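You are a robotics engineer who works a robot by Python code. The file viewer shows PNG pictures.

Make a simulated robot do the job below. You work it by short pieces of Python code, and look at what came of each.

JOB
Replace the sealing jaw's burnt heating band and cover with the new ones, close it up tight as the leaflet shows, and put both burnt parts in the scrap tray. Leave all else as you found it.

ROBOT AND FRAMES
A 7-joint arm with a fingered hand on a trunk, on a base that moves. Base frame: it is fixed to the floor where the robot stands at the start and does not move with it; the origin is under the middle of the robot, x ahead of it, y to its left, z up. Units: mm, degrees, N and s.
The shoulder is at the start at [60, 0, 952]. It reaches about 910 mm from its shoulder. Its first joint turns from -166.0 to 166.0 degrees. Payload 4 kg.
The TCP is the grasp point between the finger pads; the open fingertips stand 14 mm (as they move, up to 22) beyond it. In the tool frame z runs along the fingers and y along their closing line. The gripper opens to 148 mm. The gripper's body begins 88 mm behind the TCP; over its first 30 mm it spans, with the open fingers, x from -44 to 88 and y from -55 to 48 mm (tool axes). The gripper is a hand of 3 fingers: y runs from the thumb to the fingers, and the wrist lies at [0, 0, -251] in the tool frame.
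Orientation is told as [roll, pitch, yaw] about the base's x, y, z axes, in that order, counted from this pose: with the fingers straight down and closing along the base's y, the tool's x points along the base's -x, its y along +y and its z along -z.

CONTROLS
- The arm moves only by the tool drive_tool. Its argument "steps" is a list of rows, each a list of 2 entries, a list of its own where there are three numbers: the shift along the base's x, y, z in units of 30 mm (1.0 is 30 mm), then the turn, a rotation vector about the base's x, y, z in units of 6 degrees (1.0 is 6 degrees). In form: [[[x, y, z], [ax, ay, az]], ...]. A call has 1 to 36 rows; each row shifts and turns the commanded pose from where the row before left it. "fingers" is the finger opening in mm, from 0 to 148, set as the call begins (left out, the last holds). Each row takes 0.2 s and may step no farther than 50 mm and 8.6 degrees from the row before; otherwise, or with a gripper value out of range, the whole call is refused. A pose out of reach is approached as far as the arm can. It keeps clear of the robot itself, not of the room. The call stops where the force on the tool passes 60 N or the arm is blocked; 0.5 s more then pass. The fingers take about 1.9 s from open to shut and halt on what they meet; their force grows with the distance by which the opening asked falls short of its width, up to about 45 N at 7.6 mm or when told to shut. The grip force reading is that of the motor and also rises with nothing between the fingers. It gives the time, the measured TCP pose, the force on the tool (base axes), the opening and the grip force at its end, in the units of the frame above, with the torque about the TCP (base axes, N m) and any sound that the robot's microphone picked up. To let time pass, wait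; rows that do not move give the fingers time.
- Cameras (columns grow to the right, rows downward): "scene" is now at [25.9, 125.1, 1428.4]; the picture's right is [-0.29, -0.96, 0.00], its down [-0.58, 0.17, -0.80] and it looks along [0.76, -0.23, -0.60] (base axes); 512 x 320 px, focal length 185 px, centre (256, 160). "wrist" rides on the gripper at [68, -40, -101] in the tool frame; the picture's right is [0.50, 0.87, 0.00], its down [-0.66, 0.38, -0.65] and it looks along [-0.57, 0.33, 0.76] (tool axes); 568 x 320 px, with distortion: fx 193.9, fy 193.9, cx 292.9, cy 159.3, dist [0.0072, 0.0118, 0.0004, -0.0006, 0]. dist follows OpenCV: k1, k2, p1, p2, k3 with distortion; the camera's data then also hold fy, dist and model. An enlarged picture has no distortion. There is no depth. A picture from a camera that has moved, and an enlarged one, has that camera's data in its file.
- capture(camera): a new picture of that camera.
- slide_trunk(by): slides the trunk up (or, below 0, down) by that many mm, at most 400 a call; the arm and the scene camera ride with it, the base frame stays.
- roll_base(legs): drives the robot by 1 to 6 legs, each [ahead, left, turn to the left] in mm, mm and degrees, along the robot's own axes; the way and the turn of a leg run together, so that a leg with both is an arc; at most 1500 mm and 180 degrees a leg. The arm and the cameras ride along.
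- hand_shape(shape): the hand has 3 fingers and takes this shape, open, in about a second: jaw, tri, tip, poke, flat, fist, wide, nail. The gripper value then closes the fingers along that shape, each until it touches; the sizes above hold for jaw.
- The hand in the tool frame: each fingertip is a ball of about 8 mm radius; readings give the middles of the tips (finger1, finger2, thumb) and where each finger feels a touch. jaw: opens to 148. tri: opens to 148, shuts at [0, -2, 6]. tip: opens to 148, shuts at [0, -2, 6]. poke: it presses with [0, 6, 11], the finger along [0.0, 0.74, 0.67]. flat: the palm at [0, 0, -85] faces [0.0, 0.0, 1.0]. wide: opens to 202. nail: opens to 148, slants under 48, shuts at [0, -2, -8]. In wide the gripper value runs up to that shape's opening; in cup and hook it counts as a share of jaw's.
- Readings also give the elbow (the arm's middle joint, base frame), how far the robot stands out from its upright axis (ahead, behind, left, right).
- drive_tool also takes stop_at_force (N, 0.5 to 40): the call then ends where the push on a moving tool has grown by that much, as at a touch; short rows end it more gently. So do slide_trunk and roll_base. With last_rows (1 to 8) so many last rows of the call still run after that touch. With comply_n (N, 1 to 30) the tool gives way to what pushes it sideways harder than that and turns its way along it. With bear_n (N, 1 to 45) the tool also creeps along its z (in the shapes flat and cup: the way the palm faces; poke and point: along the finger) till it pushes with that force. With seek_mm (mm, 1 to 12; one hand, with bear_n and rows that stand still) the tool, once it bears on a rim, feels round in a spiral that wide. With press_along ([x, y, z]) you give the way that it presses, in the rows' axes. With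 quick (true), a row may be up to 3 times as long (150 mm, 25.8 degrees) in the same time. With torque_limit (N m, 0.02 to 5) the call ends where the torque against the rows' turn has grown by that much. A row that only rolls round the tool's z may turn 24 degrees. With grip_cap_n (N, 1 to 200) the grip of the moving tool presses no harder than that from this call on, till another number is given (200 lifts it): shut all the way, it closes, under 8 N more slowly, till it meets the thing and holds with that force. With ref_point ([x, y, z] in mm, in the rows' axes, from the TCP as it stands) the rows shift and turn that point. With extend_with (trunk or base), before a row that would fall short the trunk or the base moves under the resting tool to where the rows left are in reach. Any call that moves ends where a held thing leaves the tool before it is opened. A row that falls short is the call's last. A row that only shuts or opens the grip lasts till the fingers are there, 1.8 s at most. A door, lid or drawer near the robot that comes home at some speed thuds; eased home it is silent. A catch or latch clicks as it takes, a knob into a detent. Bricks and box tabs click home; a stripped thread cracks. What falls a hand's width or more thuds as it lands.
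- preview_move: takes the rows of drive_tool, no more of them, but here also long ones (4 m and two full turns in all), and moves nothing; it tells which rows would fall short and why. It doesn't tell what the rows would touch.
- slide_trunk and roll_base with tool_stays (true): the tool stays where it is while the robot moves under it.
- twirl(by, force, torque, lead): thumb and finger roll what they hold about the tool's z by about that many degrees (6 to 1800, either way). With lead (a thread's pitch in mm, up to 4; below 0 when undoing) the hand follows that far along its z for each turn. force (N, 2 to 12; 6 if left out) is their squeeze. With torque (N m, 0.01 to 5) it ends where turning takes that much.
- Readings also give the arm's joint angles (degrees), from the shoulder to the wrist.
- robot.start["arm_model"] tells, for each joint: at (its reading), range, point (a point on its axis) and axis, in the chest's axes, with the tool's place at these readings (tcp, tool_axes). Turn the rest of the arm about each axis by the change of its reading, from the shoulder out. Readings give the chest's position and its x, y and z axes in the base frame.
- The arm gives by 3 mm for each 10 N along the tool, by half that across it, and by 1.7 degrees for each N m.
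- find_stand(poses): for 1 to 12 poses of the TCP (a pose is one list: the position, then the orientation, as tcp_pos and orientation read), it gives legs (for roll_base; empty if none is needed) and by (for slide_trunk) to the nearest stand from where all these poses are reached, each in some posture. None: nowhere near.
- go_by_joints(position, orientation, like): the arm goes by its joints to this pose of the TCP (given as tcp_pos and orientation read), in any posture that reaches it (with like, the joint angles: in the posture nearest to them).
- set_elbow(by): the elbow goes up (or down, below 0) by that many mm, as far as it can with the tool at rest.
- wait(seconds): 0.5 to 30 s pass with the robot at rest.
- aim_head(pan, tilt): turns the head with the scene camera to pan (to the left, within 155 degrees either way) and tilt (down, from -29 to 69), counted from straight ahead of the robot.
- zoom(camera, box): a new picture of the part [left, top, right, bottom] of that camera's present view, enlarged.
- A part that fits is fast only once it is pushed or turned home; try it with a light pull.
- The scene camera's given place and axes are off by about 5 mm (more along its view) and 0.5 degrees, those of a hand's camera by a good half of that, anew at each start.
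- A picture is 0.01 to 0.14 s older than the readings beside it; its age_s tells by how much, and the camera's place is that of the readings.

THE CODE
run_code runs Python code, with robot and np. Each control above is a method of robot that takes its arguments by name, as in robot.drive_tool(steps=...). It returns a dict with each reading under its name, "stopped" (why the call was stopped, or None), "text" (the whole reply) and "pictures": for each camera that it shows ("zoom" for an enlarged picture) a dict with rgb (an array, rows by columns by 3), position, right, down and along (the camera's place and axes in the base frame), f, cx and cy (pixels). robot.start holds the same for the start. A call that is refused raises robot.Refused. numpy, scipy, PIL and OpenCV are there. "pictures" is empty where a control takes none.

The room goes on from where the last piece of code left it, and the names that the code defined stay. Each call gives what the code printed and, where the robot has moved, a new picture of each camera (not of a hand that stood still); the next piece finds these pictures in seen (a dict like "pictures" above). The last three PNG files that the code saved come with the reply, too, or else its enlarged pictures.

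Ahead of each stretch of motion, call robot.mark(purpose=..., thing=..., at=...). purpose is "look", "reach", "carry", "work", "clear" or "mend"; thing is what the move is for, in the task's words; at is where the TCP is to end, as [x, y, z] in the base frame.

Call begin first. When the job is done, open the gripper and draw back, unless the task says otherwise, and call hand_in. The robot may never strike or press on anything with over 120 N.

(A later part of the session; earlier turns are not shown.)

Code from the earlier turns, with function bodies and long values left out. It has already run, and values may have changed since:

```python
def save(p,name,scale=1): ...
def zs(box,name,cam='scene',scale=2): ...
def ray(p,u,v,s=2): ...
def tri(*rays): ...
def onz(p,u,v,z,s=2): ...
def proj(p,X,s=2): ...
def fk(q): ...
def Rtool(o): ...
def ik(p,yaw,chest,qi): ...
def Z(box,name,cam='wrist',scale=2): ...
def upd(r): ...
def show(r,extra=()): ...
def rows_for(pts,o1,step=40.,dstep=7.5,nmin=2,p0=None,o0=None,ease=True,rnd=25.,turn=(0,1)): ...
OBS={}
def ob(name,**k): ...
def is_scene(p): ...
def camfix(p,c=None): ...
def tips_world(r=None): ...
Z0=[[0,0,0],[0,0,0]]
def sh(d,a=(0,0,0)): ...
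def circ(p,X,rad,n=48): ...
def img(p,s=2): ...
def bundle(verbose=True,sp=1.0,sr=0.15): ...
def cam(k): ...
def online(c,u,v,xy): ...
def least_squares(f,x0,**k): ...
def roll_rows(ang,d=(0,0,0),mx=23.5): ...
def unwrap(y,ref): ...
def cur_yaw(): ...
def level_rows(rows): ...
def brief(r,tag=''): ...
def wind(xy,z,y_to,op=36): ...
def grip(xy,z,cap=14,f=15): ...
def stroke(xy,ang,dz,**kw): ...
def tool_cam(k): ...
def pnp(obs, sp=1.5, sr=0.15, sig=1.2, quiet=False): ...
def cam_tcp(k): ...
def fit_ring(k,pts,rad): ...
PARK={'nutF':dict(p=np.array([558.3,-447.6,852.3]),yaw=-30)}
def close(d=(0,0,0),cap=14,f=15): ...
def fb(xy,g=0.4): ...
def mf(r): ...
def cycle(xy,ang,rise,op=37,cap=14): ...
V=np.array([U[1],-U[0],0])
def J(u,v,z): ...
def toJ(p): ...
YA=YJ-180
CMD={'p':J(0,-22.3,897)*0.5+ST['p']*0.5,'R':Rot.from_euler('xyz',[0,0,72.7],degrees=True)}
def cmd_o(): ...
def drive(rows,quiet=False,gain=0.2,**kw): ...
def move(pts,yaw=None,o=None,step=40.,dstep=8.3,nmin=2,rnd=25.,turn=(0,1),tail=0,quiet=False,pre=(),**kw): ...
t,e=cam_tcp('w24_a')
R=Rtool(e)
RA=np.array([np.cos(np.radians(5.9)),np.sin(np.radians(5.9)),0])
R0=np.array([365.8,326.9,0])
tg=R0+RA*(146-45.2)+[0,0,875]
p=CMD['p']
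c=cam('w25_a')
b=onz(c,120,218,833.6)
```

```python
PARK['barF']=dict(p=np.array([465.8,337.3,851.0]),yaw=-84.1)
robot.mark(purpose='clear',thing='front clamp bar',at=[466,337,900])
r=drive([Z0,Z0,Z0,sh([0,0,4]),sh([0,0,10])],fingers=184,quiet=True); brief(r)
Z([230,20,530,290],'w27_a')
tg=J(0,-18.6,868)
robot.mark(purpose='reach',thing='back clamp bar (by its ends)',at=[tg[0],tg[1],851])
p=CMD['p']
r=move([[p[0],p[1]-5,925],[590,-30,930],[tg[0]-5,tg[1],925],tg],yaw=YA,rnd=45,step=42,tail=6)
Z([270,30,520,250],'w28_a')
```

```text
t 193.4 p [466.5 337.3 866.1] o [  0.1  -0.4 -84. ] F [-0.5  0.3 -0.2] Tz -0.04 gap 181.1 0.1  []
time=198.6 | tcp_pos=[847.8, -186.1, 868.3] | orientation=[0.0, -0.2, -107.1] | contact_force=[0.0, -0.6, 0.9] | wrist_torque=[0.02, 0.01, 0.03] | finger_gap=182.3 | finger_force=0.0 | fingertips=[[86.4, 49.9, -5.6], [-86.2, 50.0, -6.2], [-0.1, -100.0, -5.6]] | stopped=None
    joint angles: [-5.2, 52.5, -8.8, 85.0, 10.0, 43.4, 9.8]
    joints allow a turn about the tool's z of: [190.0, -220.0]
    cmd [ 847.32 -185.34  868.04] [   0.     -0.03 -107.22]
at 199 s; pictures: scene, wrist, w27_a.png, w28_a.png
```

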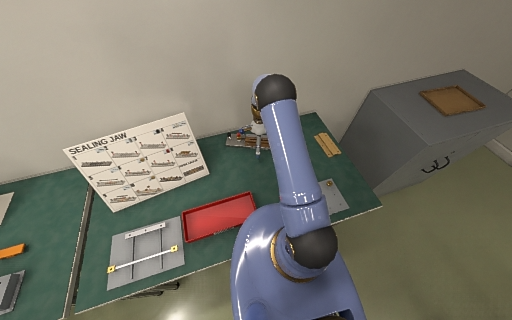

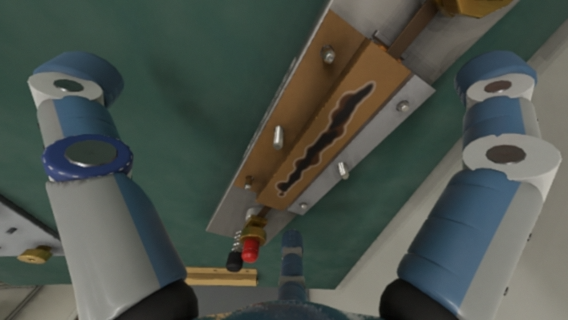

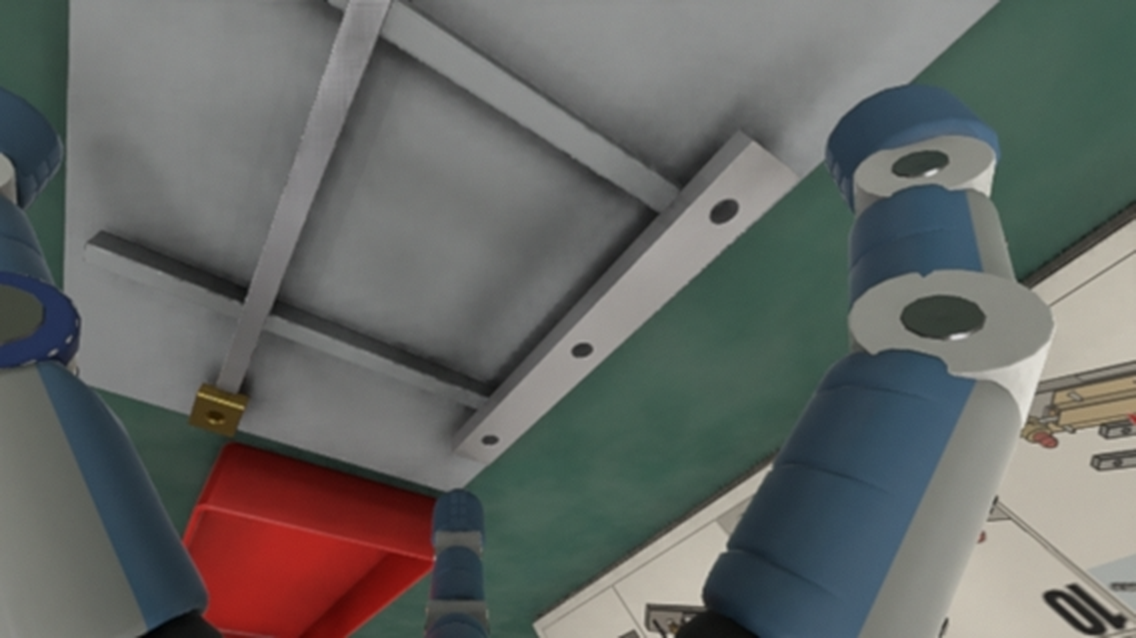

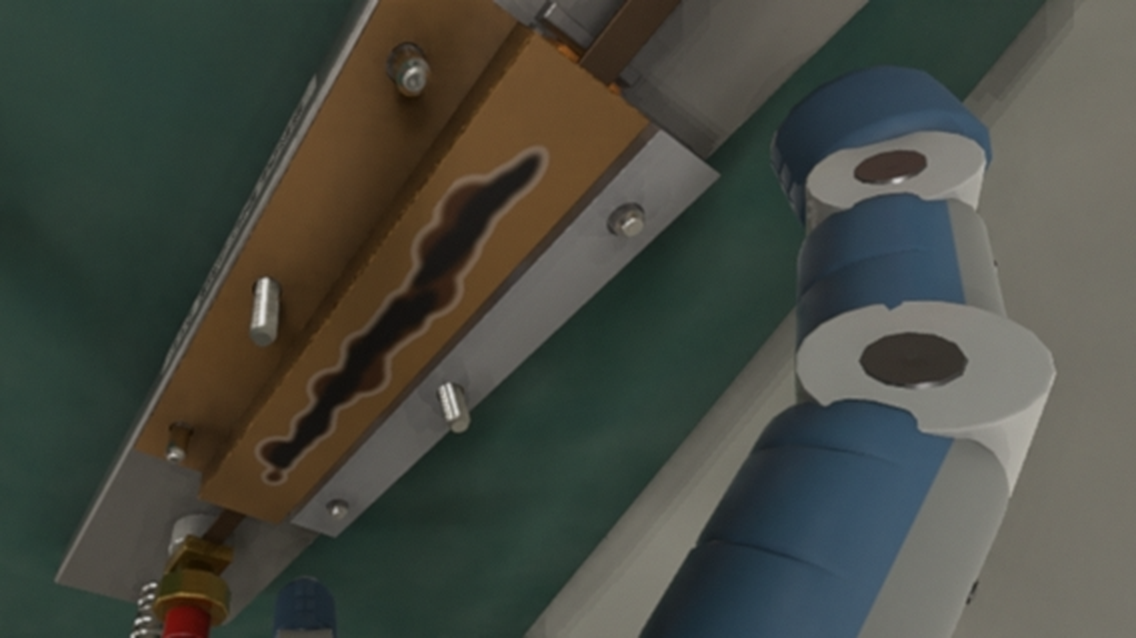

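```python
ob('studF',w28_a=(263,338)); ob('studB',w28_a=(460,426))
for n,uv in dict(pinFL=(413,83),pinBL=(631,227),pinFR=(174,459),pinBR=(340,513),baseFR=(57,581)).items(): ob(n,w28_a=uv)
pnp([('w28_a',OBS[n]['w28_a'],n) for n in ('pinFL','pinBL','pinFR','pinBR','baseFR')])
t,e=cam_tcp('w28_a'); print(toJ(t),e)
d=(J(0,-18.2,851.3)-t); print(d)
r=drive([sh([d[0]*0.7,d[1]*0.7,d[2]*0.28]),sh([0,0,d[2]*0.28]),sh([0,0,d[2]*0.2]),sh([0,0,d[2]*0.12]),sh([0,0,d[2]*0.07]),sh([0,0,d[2]*0.05]),Z0],fingers=181,stop_at_force=3,quiet=True); brief(r)
if not r['stopped']:
    r=drive([Z0]*5,fingers=166,grip_cap_n=10)
    robot.mark(purpose='carry',thing='back clamp bar',at=[435,334,851])
    r=drive([sh([0,0,1.5])]*4+[sh([0,0,2.5])]*6+[Z0,Z0],stop_at_force=8)
Z([270,40,520,260],'w29_a')
```

```text
pose fix [0.37 0.5  0.37] [-0.01 -0.03 -0.09] res [ 0.3  -0.54 -0.18  0.51  0.92 -0.24 -1.06  0.39 -0.21  0.1 ]
[  0.49 -17.88 869.8 ] [  -0.09   -0.08 -107.17]
[ -0.45  -0.37 -18.5 ]
 t 200.2 p [ 847.1 -185.2  849.9] o [   0.    -0.2 -107.1] F [0.2 1.  0.2] Tz -0.02 gap 182.0 0.0  []
time=202.5 | tcp_pos=[849.4, -185.1, 852.1] | orientation=[0.5, -0.1, -107.1] | contact_force=[4.0, -0.8, 5.1] | wrist_torque=[-0.03, -0.16, 0.05] | finger_gap=168.5 | finger_force=10.5 | fingertips=[[80.9, 43.3, -0.4], [-79.9, 43.4, -0.2], [0.1, -83.6, 3.1]] | stopped=None
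    mean force: [2.58, -0.81, 3.43]
    touch: [[76.4, 44.0, -2.4], [-74.3, 44.8, -1.7], -]
    joint angles: [-5.1, 54.4, -8.5, 84.7, 10.2, 41.1, 9.7]
    joints allow a turn about the tool's z of: [190.0, -220.0]
    cmd [ 847.03 -185.52  849.61] [   0.     -0.06 -107.19]
time=205.1 | tcp_pos=[847.6, -186.5, 870.6] | orientation=[0.0, 0.0, -107.1] | contact_force=[0.8, 0.4, 0.6] | wrist_torque=[-0.02, 0.02, -0.01] | finger_gap=164.9 | finger_force=0.0 | fingertips=[[78.0, 46.4, 1.0], [-79.0, 45.8, 1.2], [-0.1, -91.1, 1.7]] | stopped=None
    mean force: [0.1, -0.06, 0.07]
    joint angles: [-5.1, 52.2, -8.8, 85.2, 9.9, 43.5, 9.7]
    joints allow a turn about the tool's z of: [190.0, -220.0]
    cmd [ 847.14 -185.72  870.61] [   0.     -0.05 -107.17]
at 205 s; pictures: scene, wrist, w29_a.png
```

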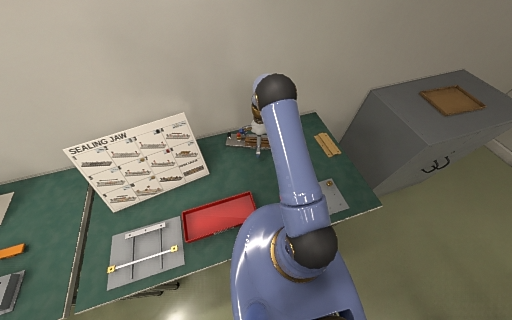

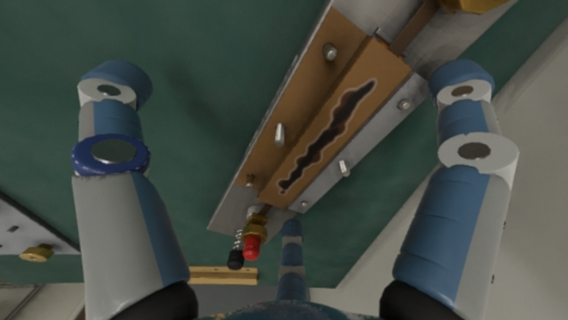

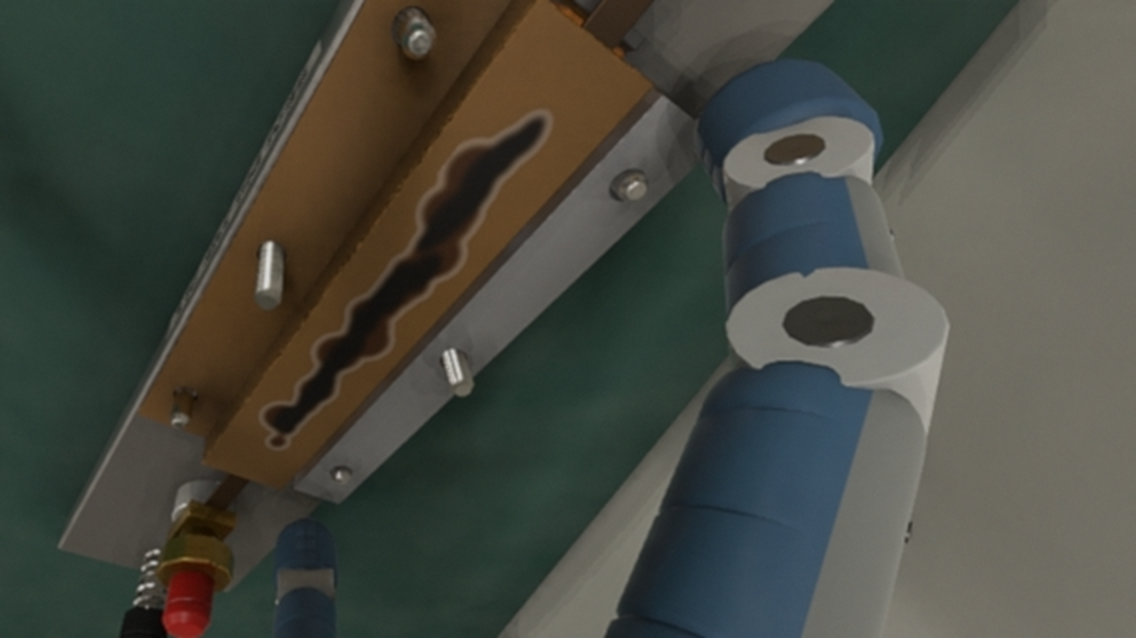

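```python
robot.mark(purpose='mend',thing='back clamp bar (pinch again)',at=[848,-185.6,851])
d=J(0,-17.4,850.3)-CMD['p']; print(d)
r=drive([sh([d[0],d[1],0]),Z0]+[sh([0,0,d[2]*w]) for w in (0.28,0.28,0.2,0.12,0.07,0.05)]+[Z0],fingers=181,stop_at_force=3,quiet=True); brief(r)
r=drive([Z0]*5,fingers=167,grip_cap_n=6)
Z([270,40,520,260],'w30_a')
```

```text
[  1.25   0.15 -20.31]
 t 207.1 p [ 850.  -185.2  851.5] o [   0.     0.  -107.1] F [ 0.3  0.2 -0.2] Tz 0.03 gap 179.9 0.0  []
time=208.7 | tcp_pos=[850.5, -186.1, 852.5] | orientation=[0.3, -0.1, -107.1] | contact_force=[1.7, -0.8, 1.9] | wrist_torque=[-0.07, -0.13, 0.0] | finger_gap=169.3 | finger_force=5.7 | fingertips=[[81.9, 44.6, -1.8], [-80.4, 44.7, -0.2], [0.2, -87.8, 1.0]] | stopped=None
    mean force: [1.3, -0.44, 2.11]
    touch: [[75.5, 44.9, -1.9], [-75.5, 44.8, -1.6], -]
    joint angles: [-5.0, 54.5, -8.5, 84.3, 10.1, 41.6, 9.8]
    joints allow a turn about the tool's z of: [190.0, -220.0]
    cmd [ 848.71 -185.49  850.54] [   0.     -0.04 -107.16]
at 209 s; pictures: scene, wrist, w30_a.png
```

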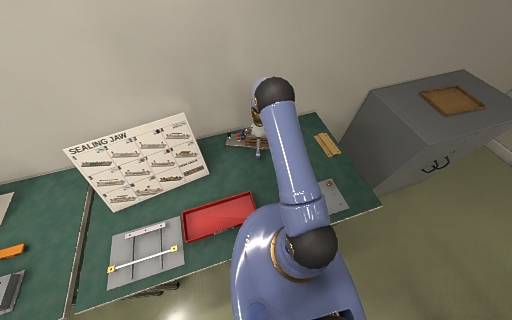

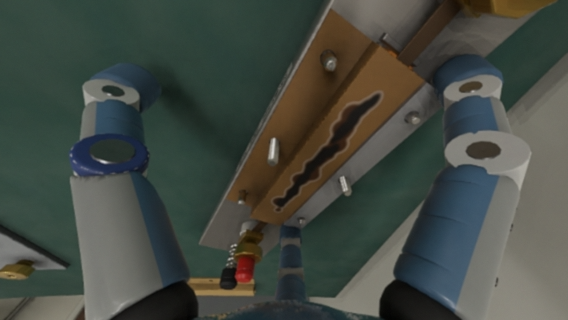

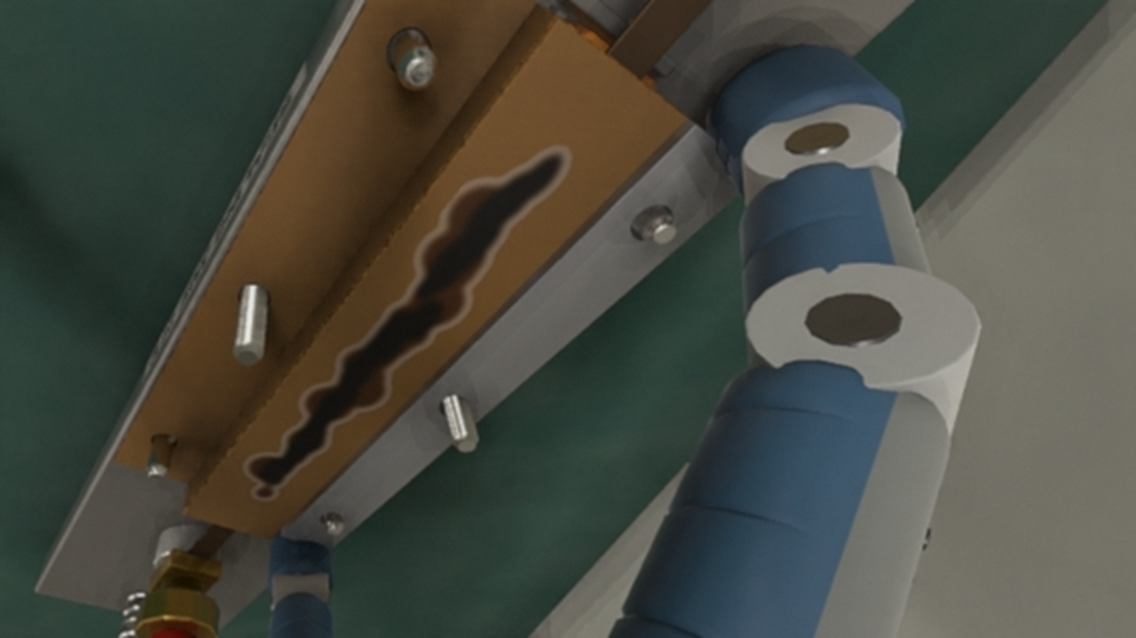

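```python
robot.mark(purpose='carry',thing='back clamp bar',at=[435,334,851])
r=drive([sh(V*0.9+[0,0,0.8]),sh(V*0.7+[0,0,1.0]),sh(V*0.5+[0,0,1.2])]+[sh([0,0,1.5])]*3+[Z0,Z0],stop_at_force=6)
Z([270,40,520,260],'w31_a')
```

```text
time=210.5 | tcp_pos=[850.1, -185.9, 857.8] | orientation=[0.0, -0.2, -107.1] | contact_force=[0.1, -0.4, -0.2] | wrist_torque=[-0.01, 0.0, -0.01] | finger_gap=166.0 | finger_force=0.1 | fingertips=[[80.3, 46.9, 0.2], [-80.0, 47.4, 0.4], [-0.2, -91.4, 0.4]] | stopped=None
    mean force: [-0.57, 0.2, -0.28]
    touch: [[74.2, 47.2, 2.4], [-73.8, 47.0, 1.9], -]
    joint angles: [-4.9, 54.1, -8.6, 83.9, 10.0, 42.8, 9.8]
    joints allow a turn about the tool's z of: [190.0, -220.0]
    cmd [ 850.59 -186.07  857.99] [   0.     -0.07 -107.15]
at 211 s; pictures: scene, wrist, w31_a.png
```

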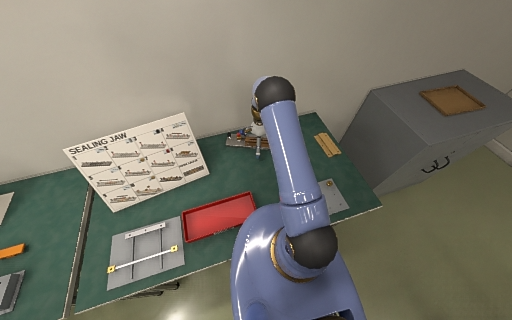

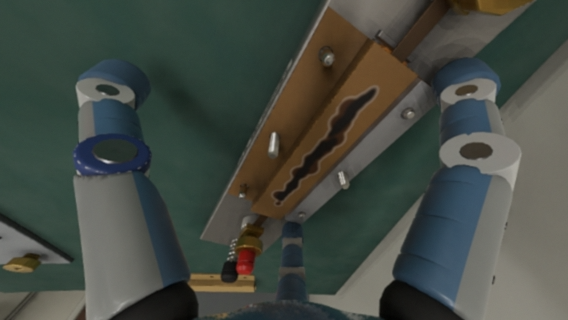

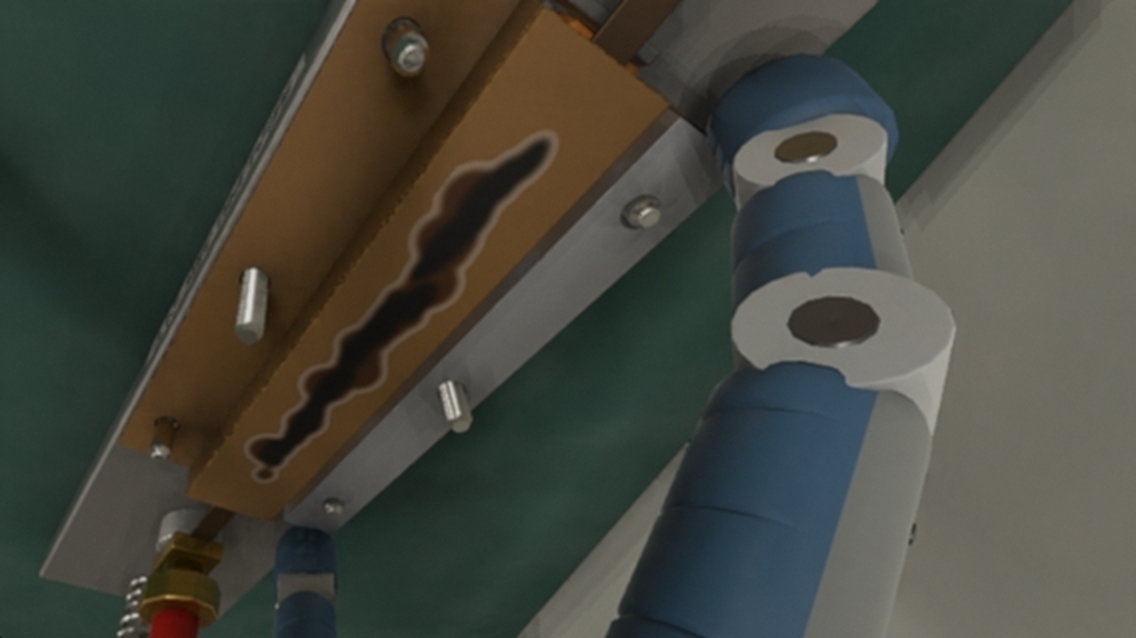

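```python
robot.mark(purpose='mend',thing='back clamp bar (pinch again)',at=[849,-186,851.5])
d=J(0,-17.2,851.3)-CMD['p']; print(d)
r=drive([sh([d[0],d[1],0]),Z0]+[sh([0,0,d[2]*w]) for w in (0.4,0.3,0.2,0.1)]+[Z0],fingers=179,stop_at_force=3,quiet=True); brief(r)
r=drive([Z0]*6,fingers=156,grip_cap_n=7)
Z([270,40,520,260],'w32_a')
```

```text
[-2.01  0.45 -6.69]
 t 212.1 p [ 849.5 -185.3  852.3] o [   0.    -0.1 -107.1] F [-0.7  0.1  0.1] Tz 0.02 gap 178.4 0.0  []
time=218.3 | tcp_pos=[849.3, -185.9, 853.2] | orientation=[0.4, -0.1, -107.1] | contact_force=[3.6, -0.7, 3.3] | wrist_torque=[-0.02, -0.15, 0.04] | finger_gap=164.1 | finger_force=7.3 | fingertips=[[81.4, 43.8, -0.1], [-79.3, 44.3, 0.0], [-0.4, -82.1, 4.7]] | stopped=None
    mean force: [2.92, -0.78, 3.37]
    touch: [[74.9, 44.5, -2.4], [-74.3, 43.9, -1.9], -]
    joint angles: [-5.0, 54.4, -8.5, 84.6, 10.1, 41.4, 9.8]
    joints allow a turn about the tool's z of: [190.0, -220.0]
    cmd [ 848.76 -185.56  851.5 ] [   0.     -0.08 -107.14]
at 219 s; pictures: scene, wrist, w32_a.png
```

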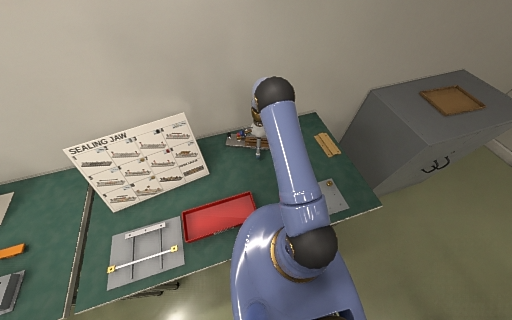

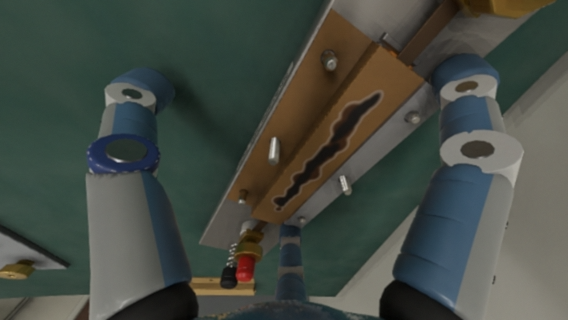

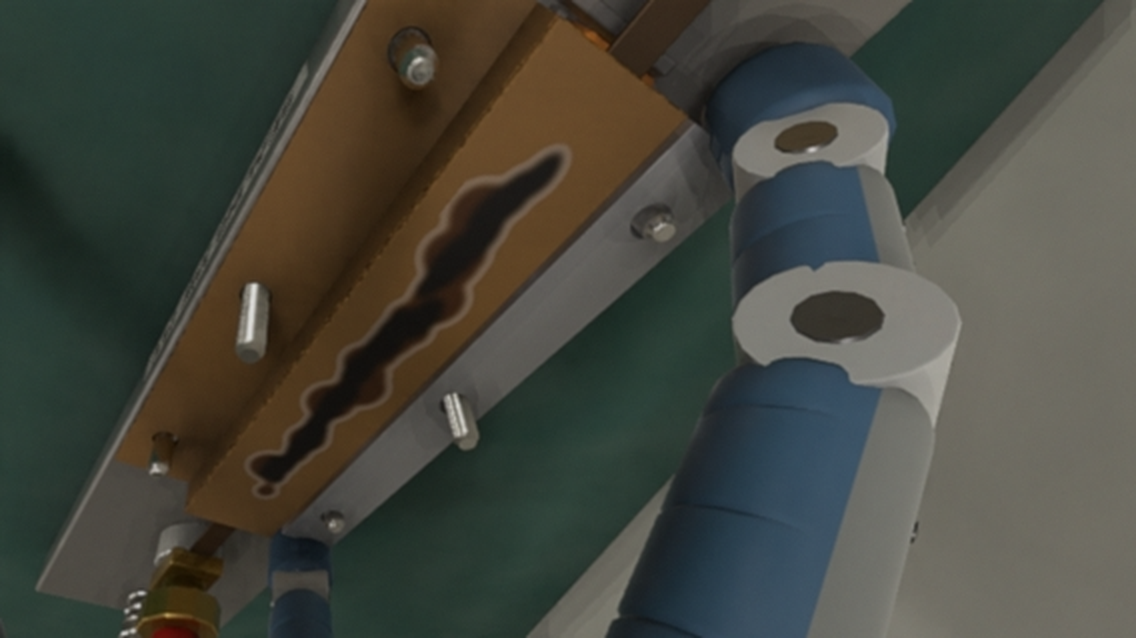

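```python
robot.mark(purpose='carry',thing='back clamp bar',at=[435,334,851])
r=drive([sh(V*1.2+[0,0,0.4]),sh(V*1.0+[0,0,0.6]),sh(V*0.8+[0,0,0.8]),Z0,Z0,Z0],gain=0)
F=mf(r); dv=float(np.clip(F@V*0.8,-1,1.5))
r=drive([sh(V*dv+[0,0,0.8])]+[sh([0,0,1.2])]*4+[Z0,Z0],stop_at_force=6,gain=0)
Z([270,40,520,260],'w33_a')
```

```text
time=220.0 | tcp_pos=[851.8, -187.2, 854.0] | orientation=[0.3, -0.1, -107.0] | contact_force=[0.1, -1.0, 3.1] | wrist_torque=[0.02, -0.1, -0.01] | finger_gap=162.6 | finger_force=7.4 | fingertips=[[79.0, 41.8, 0.9], [-81.0, 42.1, 1.2], [-0.4, -82.1, 4.7]] | stopped=None
    mean force: [0.41, -0.62, 2.44]
    touch: [[75.4, 41.9, -1.2], [-74.9, 41.8, -2.0], -]
    joint angles: [-4.8, 54.7, -8.5, 83.6, 10.1, 42.3, 9.7]
    joints allow a turn about the tool's z of: [190.0, -220.0]
    cmd [ 851.63 -186.45  853.3 ] [   0.     -0.08 -107.14]
time=221.8 | tcp_pos=[852.9, -187.0, 857.9] | orientation=[0.0, -0.1, -107.2] | contact_force=[0.4, -0.1, -0.2] | wrist_torque=[-0.01, 0.06, 0.0] | finger_gap=161.9 | finger_force=6.6 | fingertips=[[79.0, 41.8, 0.9], [-81.0, 42.1, 1.2], [-0.4, -82.1, 4.7]] | stopped=None
    mean force: [0.4, 0.04, -0.83]
    touch: [[74.6, 42.0, -1.6], [-74.5, 41.5, -1.5], -]
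    joint angles: [-4.8, 54.3, -8.5, 83.3, 10.0, 43.3, 9.7]
    joints allow a turn about the tool's z of: [190.0, -220.0]
    cmd [ 852.07 -186.58  858.9 ] [   0.     -0.08 -107.14]
at 222 s; pictures: scene, wrist, w33_a.png
```

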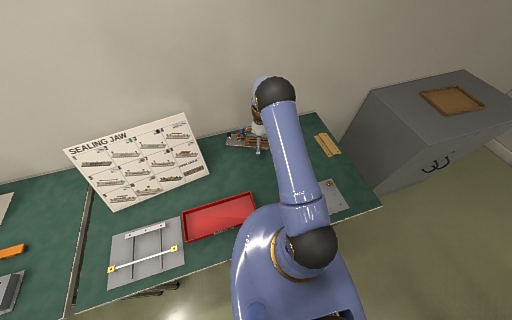

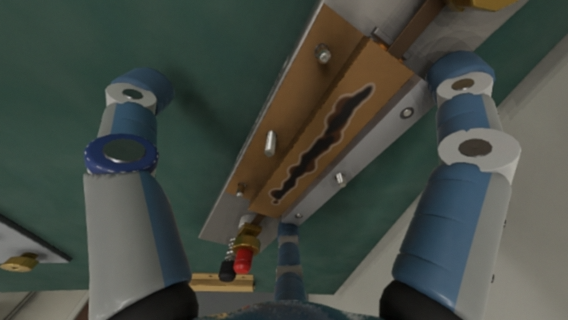

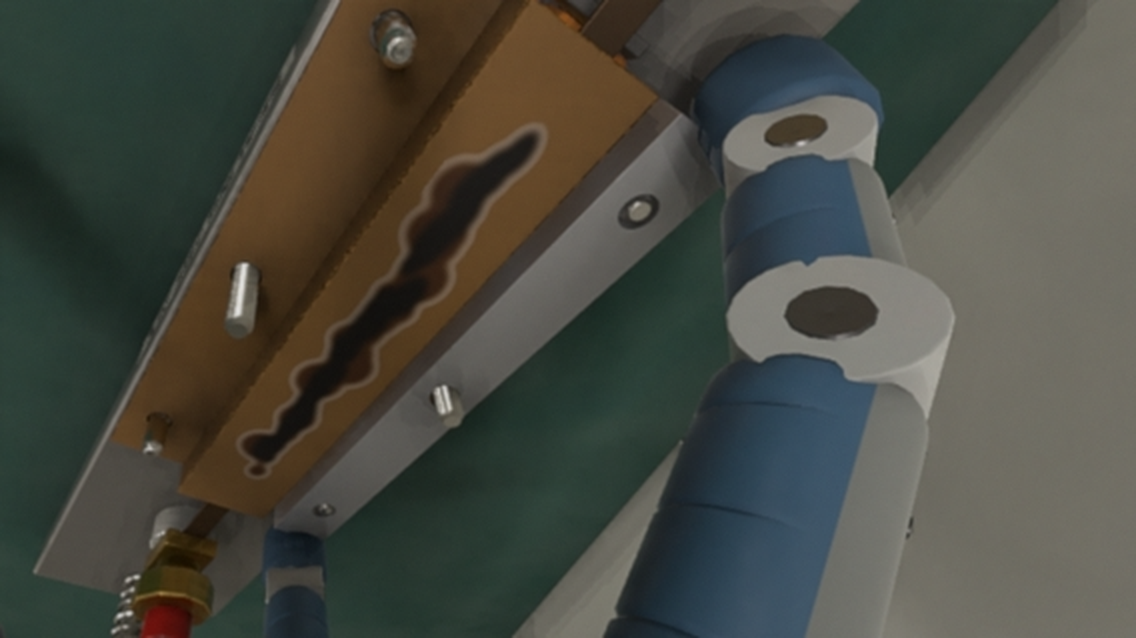

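```python
r=drive([sh([0,0,2])]*3+[sh([0,0,3])]*4+[Z0],stop_at_force=5,quiet=True); brief(r); print(r['text'].count('touch'))
if not r['stopped'] and r['finger_force']>3:
    tg=R0+RA*(113-42)+[0,0,866]
    p=CMD['p']
    r=move([[p[0],p[1],932],[590,-30,932],[tg[0]+5,tg[1]-25,915],tg],yaw=-84.1,rnd=45,step=36,tail=6)
    if r['finger_force']>3:
        r=drive([sh([0,0,-4])]*2+[sh([0,0,-1.2])]*9+[Z0],stop_at_force=2.5)
Z([230,20,530,290],'w34_a')
```

```text
t 225.8 p [ 852.9 -187.5  876.1] o [   0.    -0.1 -107.2] F [-1.   0.2  0.1] Tz 0.01 gap 161.8 6.8  []
1
time=231.7 | tcp_pos=[435.6, 336.0, 866.3] | orientation=[-0.1, 0.0, -84.7] | contact_force=[-0.3, 0.8, -0.3] | wrist_torque=[-0.03, 0.01, -0.04] | finger_gap=161.5 | finger_force=6.9 | fingertips=[[79.0, 41.8, 0.9], [-79.8, 41.5, 1.2], [-0.4, -82.1, 4.7]] | stopped=None
    touch: [[74.6, 40.4, -1.3], [-74.3, 41.6, -0.7], -]
    joint angles: [-78.2, 51.8, -2.6, 86.2, 3.3, 42.1, 68.8]
    joints allow a turn about the tool's z of: [130.0, -280.0]
    cmd [436.3  334.47 866.04] [ -0.01   0.   -84.19]
time=234.1 | tcp_pos=[436.1, 333.9, 853.4] | orientation=[0.0, -0.1, -84.6] | contact_force=[0.6, 0.2, 1.8] | wrist_torque=[-0.04, -0.02, 0.01] | finger_gap=161.5 | finger_force=7.1 | fingertips=[[79.0, 41.8, 0.9], [-79.8, 41.5, 1.2], [-0.4, -82.1, 4.7]] | stopped=stopped in row 9: the force on the tool changed by as much as was asked; the commanded pose now lies on the row's line, as far along as the tool got
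    touch: [[74.3, 41.0, -1.5], [-73.8, 41.1, -0.5], -]
    joint angles: [-78.3, 53.4, -2.7, 86.1, 3.3, 40.6, 68.9]
    joints allow a turn about the tool's z of: [130.0, -280.0]
    stopped in row 9: the force on the tool changed by as much as was asked; the commanded pose now lies on the row's line, as far along as the tool got
    cmd [436.1 333.9 853.4] [ -0.01   0.   -84.19]
at 234 s; pictures: scene, wrist, w34_a.png
```

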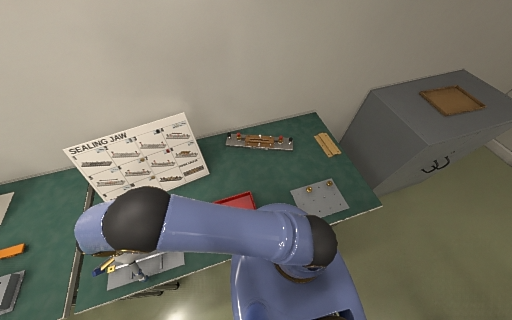

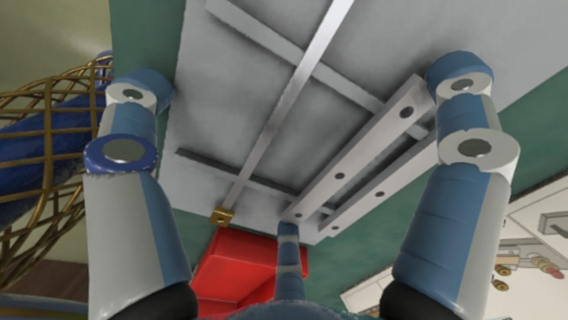

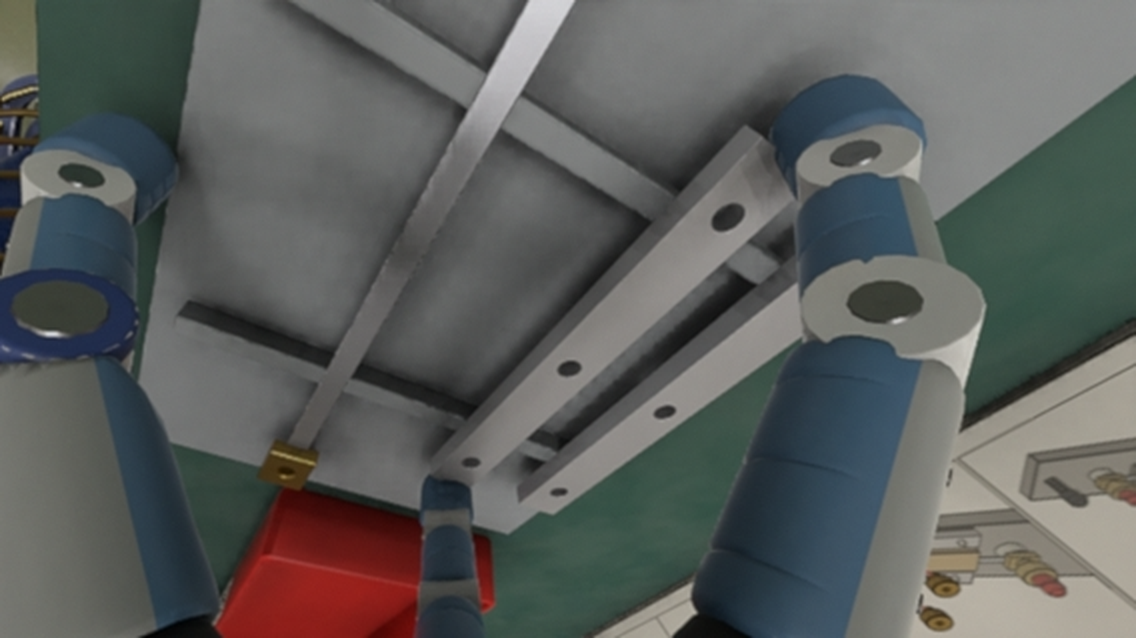

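```python
PARK['barB']=dict(p=np.array([436.1,334.2,853.0]),yaw=-84.3)
robot.mark(purpose='clear',thing='back clamp bar',at=[436,334,900])
r=drive([Z0,Z0,Z0,sh([0,0,4]),sh([0,0,10]),sh([0,0,16]),sh([0,0,12])],fingers=184,quiet=True); brief(r)
Z([230,20,530,290],'w35_a')
tg=J(14,7.5,882)
robot.mark(purpose='reach',thing='burnt cover',at=[tg[0],tg[1],860])
upd(robot.hand_shape(shape='tip'))
r=move([[590,-10,930],[tg[0]-5,tg[1],930],tg],yaw=YA,rnd=45,step=42,tail=6,fingers=53)
Z([200,10,430,230],'w36_a')
```

```text
t 236.6 p [437.4 335.2 893.5] o [ -0.1   0.  -84.7] F [-0.2 -0.2  0.3] Tz 0.02 gap 184.5 0.0  []
time=242.7 | tcp_pos=[877.0, -178.4, 880.3] | orientation=[0.0, 0.1, -107.3] | contact_force=[0.1, -0.2, 0.0] | wrist_torque=[0.0, -0.03, 0.0] | finger_gap=53.4 | finger_force=0.2 | fingertips=[[30.0, 16.5, 5.8], [-28.8, 17.5, 6.1], [-0.2, -34.7, 6.0]] | stopped=None
    joint angles: [-4.8, 55.2, -8.0, 76.5, 8.7, 49.0, 12.0]
    joints allow a turn about the tool's z of: [190.0, -220.0]
    cmd [ 876.42 -179.39  881.75] [   0.      0.01 -107.25]
at 243 s; pictures: scene, wrist, w35_a.png, w36_a.png
```

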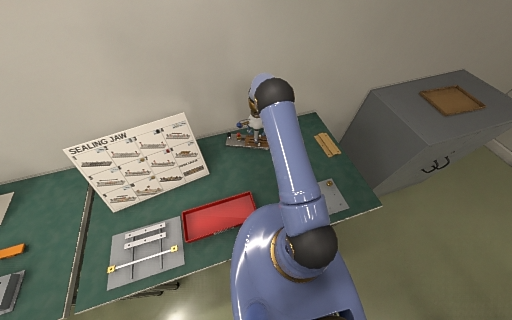

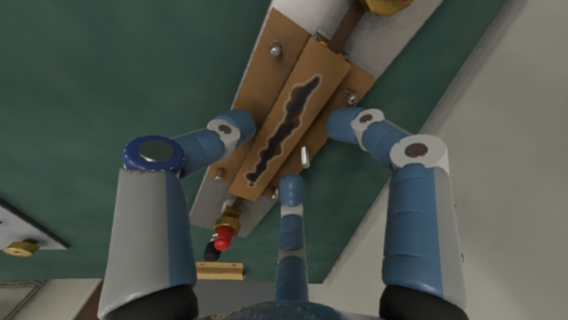

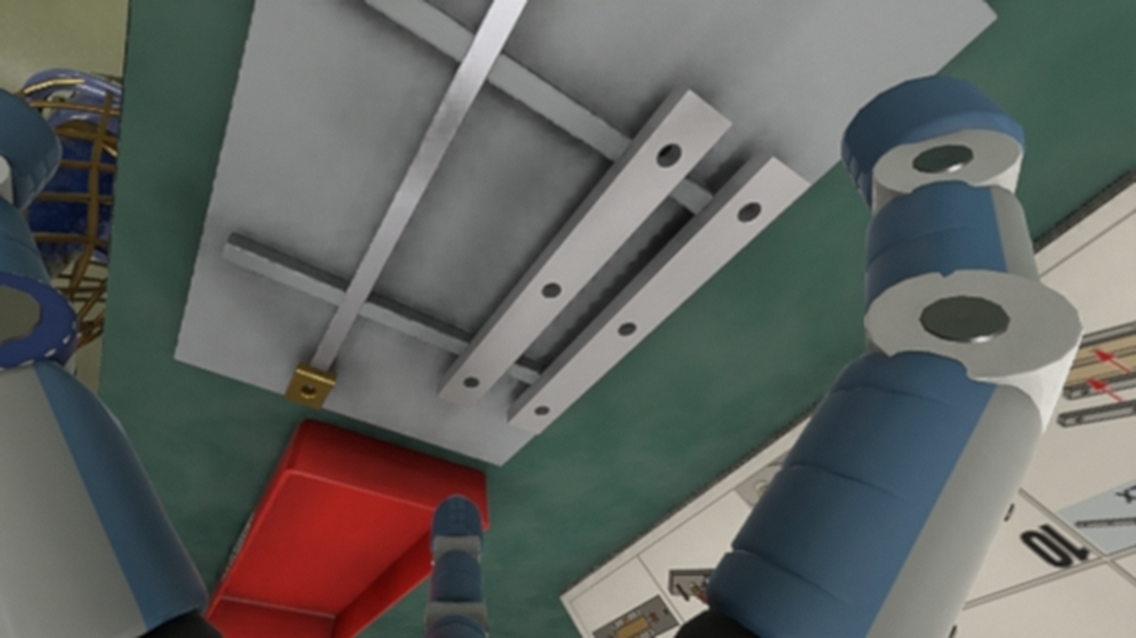

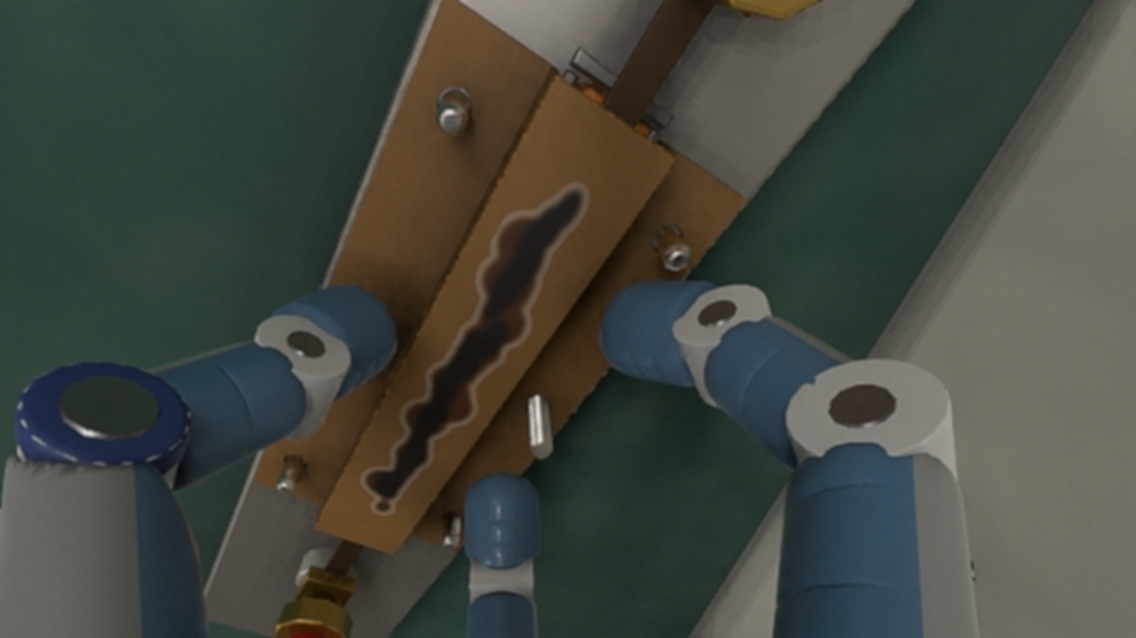

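```python
pnp([('w36_a',uv,n) for n,uv in dict(pinFL=(450,121),pinBL=(677,259),pinFR=(284,487),pinBR=(452,543)).items()])
t,e=cam_tcp('w36_a'); print(toJ(t),e, toJ(CMD['p']))
c=cam('w36_a'); print('hat',[toJ(onz(c,u,v,857.5)) for u,v in [(556,75),(675,157),(393,555),(314,527)]]); print('flange',[toJ(onz(c,u,v,846.2)) for u,v in [(747,197),(256,482)]])
d=J(14,7.2,859.5)-(0.6*t+0.4*CMD['p']); print(d)
r=drive([sh([d[0],d[1],d[2]*0.25])]+[sh([0,0,d[2]*w]) for w in (0.25,0.2,0.1,0.06,0.05,0.05,0.04)]+[Z0],stop_at_force=2.5)
Z([220,60,400,210],'w37_a')
```

```text
pose fix [0.23 0.62 1.5 ] [-0.  0. -0.] res [-0.32  0.08  0.89 -0.24  0.72  0.71 -1.5  -0.44]
[ 14.36   7.5  881.08] [  -0.16    0.   -107.42] [ 14.2    7.55 881.75]
hat [array([ 74.13, -14.77, 857.5 ]), array([ 74.07,  13.51, 857.5 ]), array([-74.32,  13.75, 857.5 ]), array([-73.16, -14.79, 857.5 ])]
flange [array([ 74.55,  37.65, 846.2 ]), array([-74.71, -37.17, 846.2 ])]
[ -0.39  -0.19 -21.84]
time=244.5 | tcp_pos=[875.6, -179.1, 863.3] | orientation=[0.1, 0.0, -107.3] | contact_force=[0.6, -0.3, 0.0] | wrist_torque=[-0.01, 0.0, -0.03] | finger_gap=53.8 | finger_force=0.0 | fingertips=[[30.0, 16.5, 5.8], [-29.8, 18.2, 6.3], [-0.2, -34.7, 6.0]] | stopped=stopped in row 6: the force on the tool changed by as much as was asked; the commanded pose now lies on the row's line, as far along as the tool got
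    touch: [-, [-30.2, 16.7, 14.9], -]
    joint angles: [-4.6, 57.0, -7.8, 76.3, 8.8, 47.3, 11.9]
    joints allow a turn about the tool's z of: [190.0, -220.0]
    stopped in row 6: the force on the tool changed by as much as was asked; the commanded pose now lies on the row's line, as far along as the tool got
    cmd [ 875.6 -179.1  863.3] [   0.      0.01 -107.25]
at 244 s; pictures: scene, wrist, w37_a.png
```

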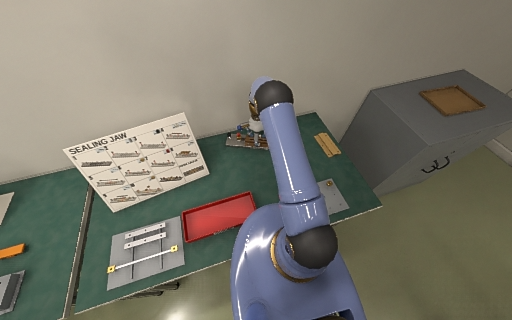

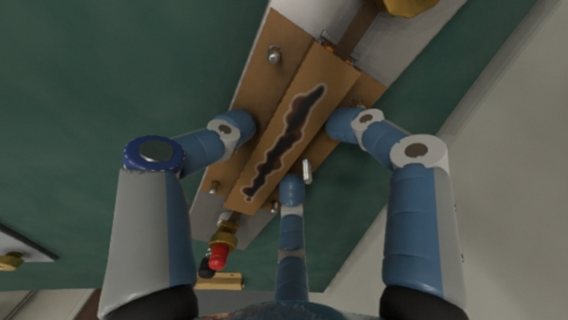

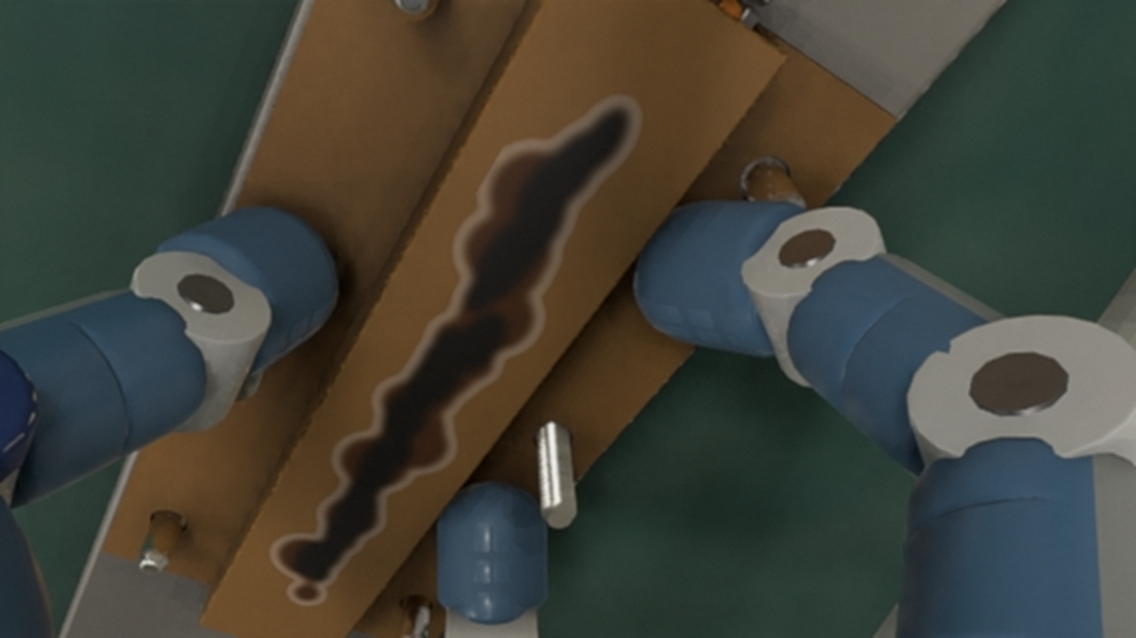

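```python
pnp([('w37_a',uv,n) for n,uv in dict(pinFL=(412,2),pinFR=(151,565),pinBR=(419,634)).items()]+[('w37_a',(783,57),J(74.1,13.6,857.5)),('w37_a',(895,117),J(74.5,37.6,846.2))])
t,e=cam_tcp('w37_a'); print(toJ(t),e)
r=drive([sh([0,0,-0.6]),Z0,Z0,Z0],fingers=30,grip_cap_n=8)
F=mf(r)
robot.mark(purpose='carry',thing='burnt cover',at=[560,45,855])
r=drive([sh(np.r_[F[:2]*0.3,1.2])]+[sh([0,0,1.5])]*4+[Z0,Z0],stop_at_force=6)
Z([220,60,400,210],'w38_a')
```

```text
pose fix [-0.04  1.72  1.37] [-0.44 -0.12 -0.06] res [ 0.93 -1.41  3.78 -2.58 -3.49  6.81  0.37  0.21 -2.   -1.09]
[ 13.84   6.78 864.98] [   0.17   -0.32 -107.39]
time=245.8 | tcp_pos=[874.6, -180.2, 862.2] | orientation=[-0.1, -0.1, -107.4] | contact_force=[0.1, -0.6, 0.9] | wrist_torque=[0.04, 0.05, 0.0] | finger_gap=39.6 | finger_force=8.0 | fingertips=[[19.2, 12.3, 3.6], [-18.2, 12.9, 4.1], [-0.1, -28.4, 4.7]] | stopped=None
    mean force: [0.07, -0.51, 0.72]
    touch: [[19.1, 6.6, 3.7], [-19.0, 7.6, 3.4], [0.4, -22.2, 6.0]]
    joint angles: [-4.6, 57.2, -7.7, 76.2, 8.9, 47.4, 11.9]
    joints allow a turn about the tool's z of: [190.0, -220.0]
    cmd [ 875.4  -179.32  862.6 ] [  -0.02   -0.01 -107.28]
time=247.4 | tcp_pos=[876.0, -180.5, 869.1] | orientation=[0.0, -0.1, -107.4] | contact_force=[2.4, -1.1, -0.3] | wrist_torque=[0.0, -0.02, -0.01] | finger_gap=39.4 | finger_force=7.8 | fingertips=[[18.8, 12.1, 4.2], [-20.5, 12.0, 5.4], [-0.3, -27.8, 6.0]] | stopped=None
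    mean force: [1.85, -0.74, -1.36]
    touch: [[19.2, 5.9, 3.1], [-20.1, 5.9, 6.0], [0.2, -22.5, 6.6]]
    joint angles: [-4.7, 56.3, -7.8, 76.4, 8.8, 47.9, 12.0]
    joints allow a turn about the tool's z of: [190.0, -220.0]
    cmd [ 875.54 -179.68  869.66] [  -0.02   -0.03 -107.3 ]
at 247 s; pictures: scene, wrist, w38_a.png
```

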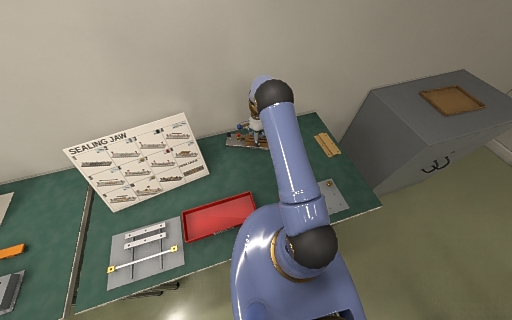

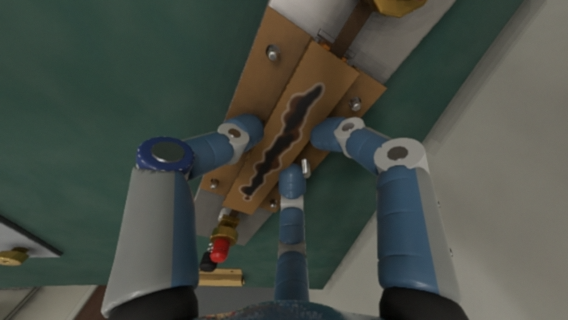

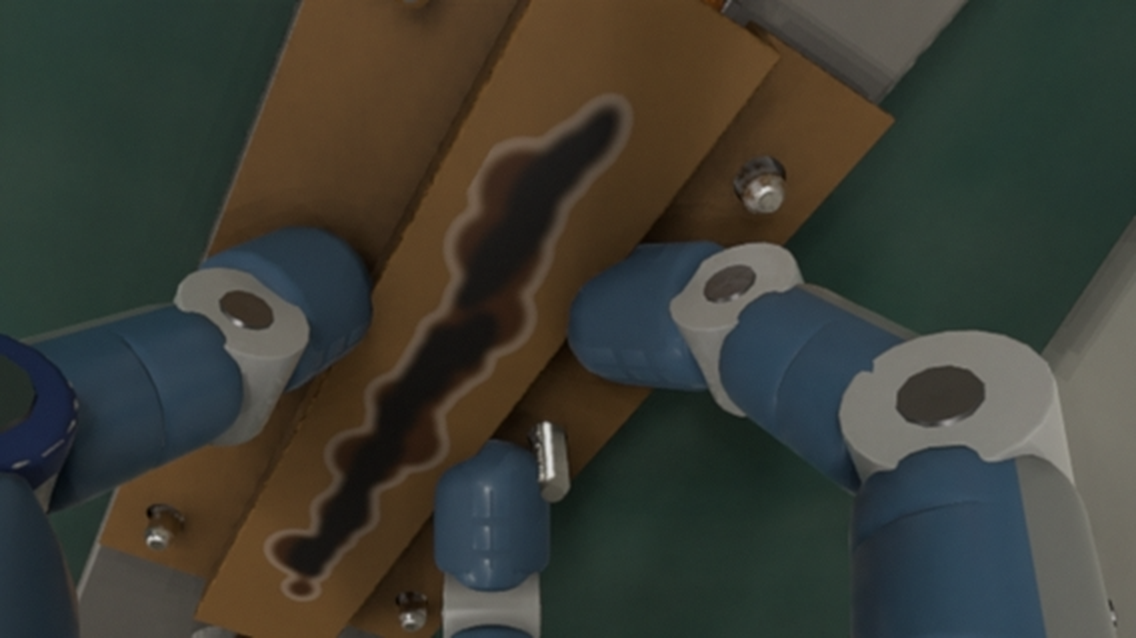

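```python
r=drive([sh(V*0.7+[0,0,1.5])]+[sh([0,0,1.5])]*3+[sh([0,0,2.5])]*6+[Z0],stop_at_force=6)
Z([190,0,450,240],'w39_a')
c=cam('pc'); print([onz(c,u,v,862) for u,v in [(212,528),(880,288),(762,82),(119,303)]])
```

```text
time=249.8 | tcp_pos=[878.0, -181.4, 890.2] | orientation=[0.0, -0.1, -107.2] | contact_force=[0.5, 0.1, -0.2] | wrist_torque=[0.04, 0.0, -0.02] | finger_gap=39.8 | finger_force=8.0 | fingertips=[[20.3, 11.3, 3.6], [-19.4, 12.0, 4.2], [0.2, -29.5, 6.2]] | stopped=None
    touch: [[19.9, 4.4, 3.7], [-19.3, 5.9, 4.6], [0.8, -23.2, 5.8]]
    joint angles: [-4.7, 54.4, -8.1, 76.0, 8.5, 50.2, 12.0]
    joints allow a turn about the tool's z of: [190.0, -220.0]
    cmd [ 876.56 -180.19  890.57] [  -0.01   -0.04 -107.28]
[array([441.28, 184.52, 862.  ]), array([473.06, -99.07, 862.  ]), array([587.86, -85.31, 862.  ]), array([554.65, 199.07, 862.  ])]
at 250 s; pictures: scene, wrist, w39_a.png
```

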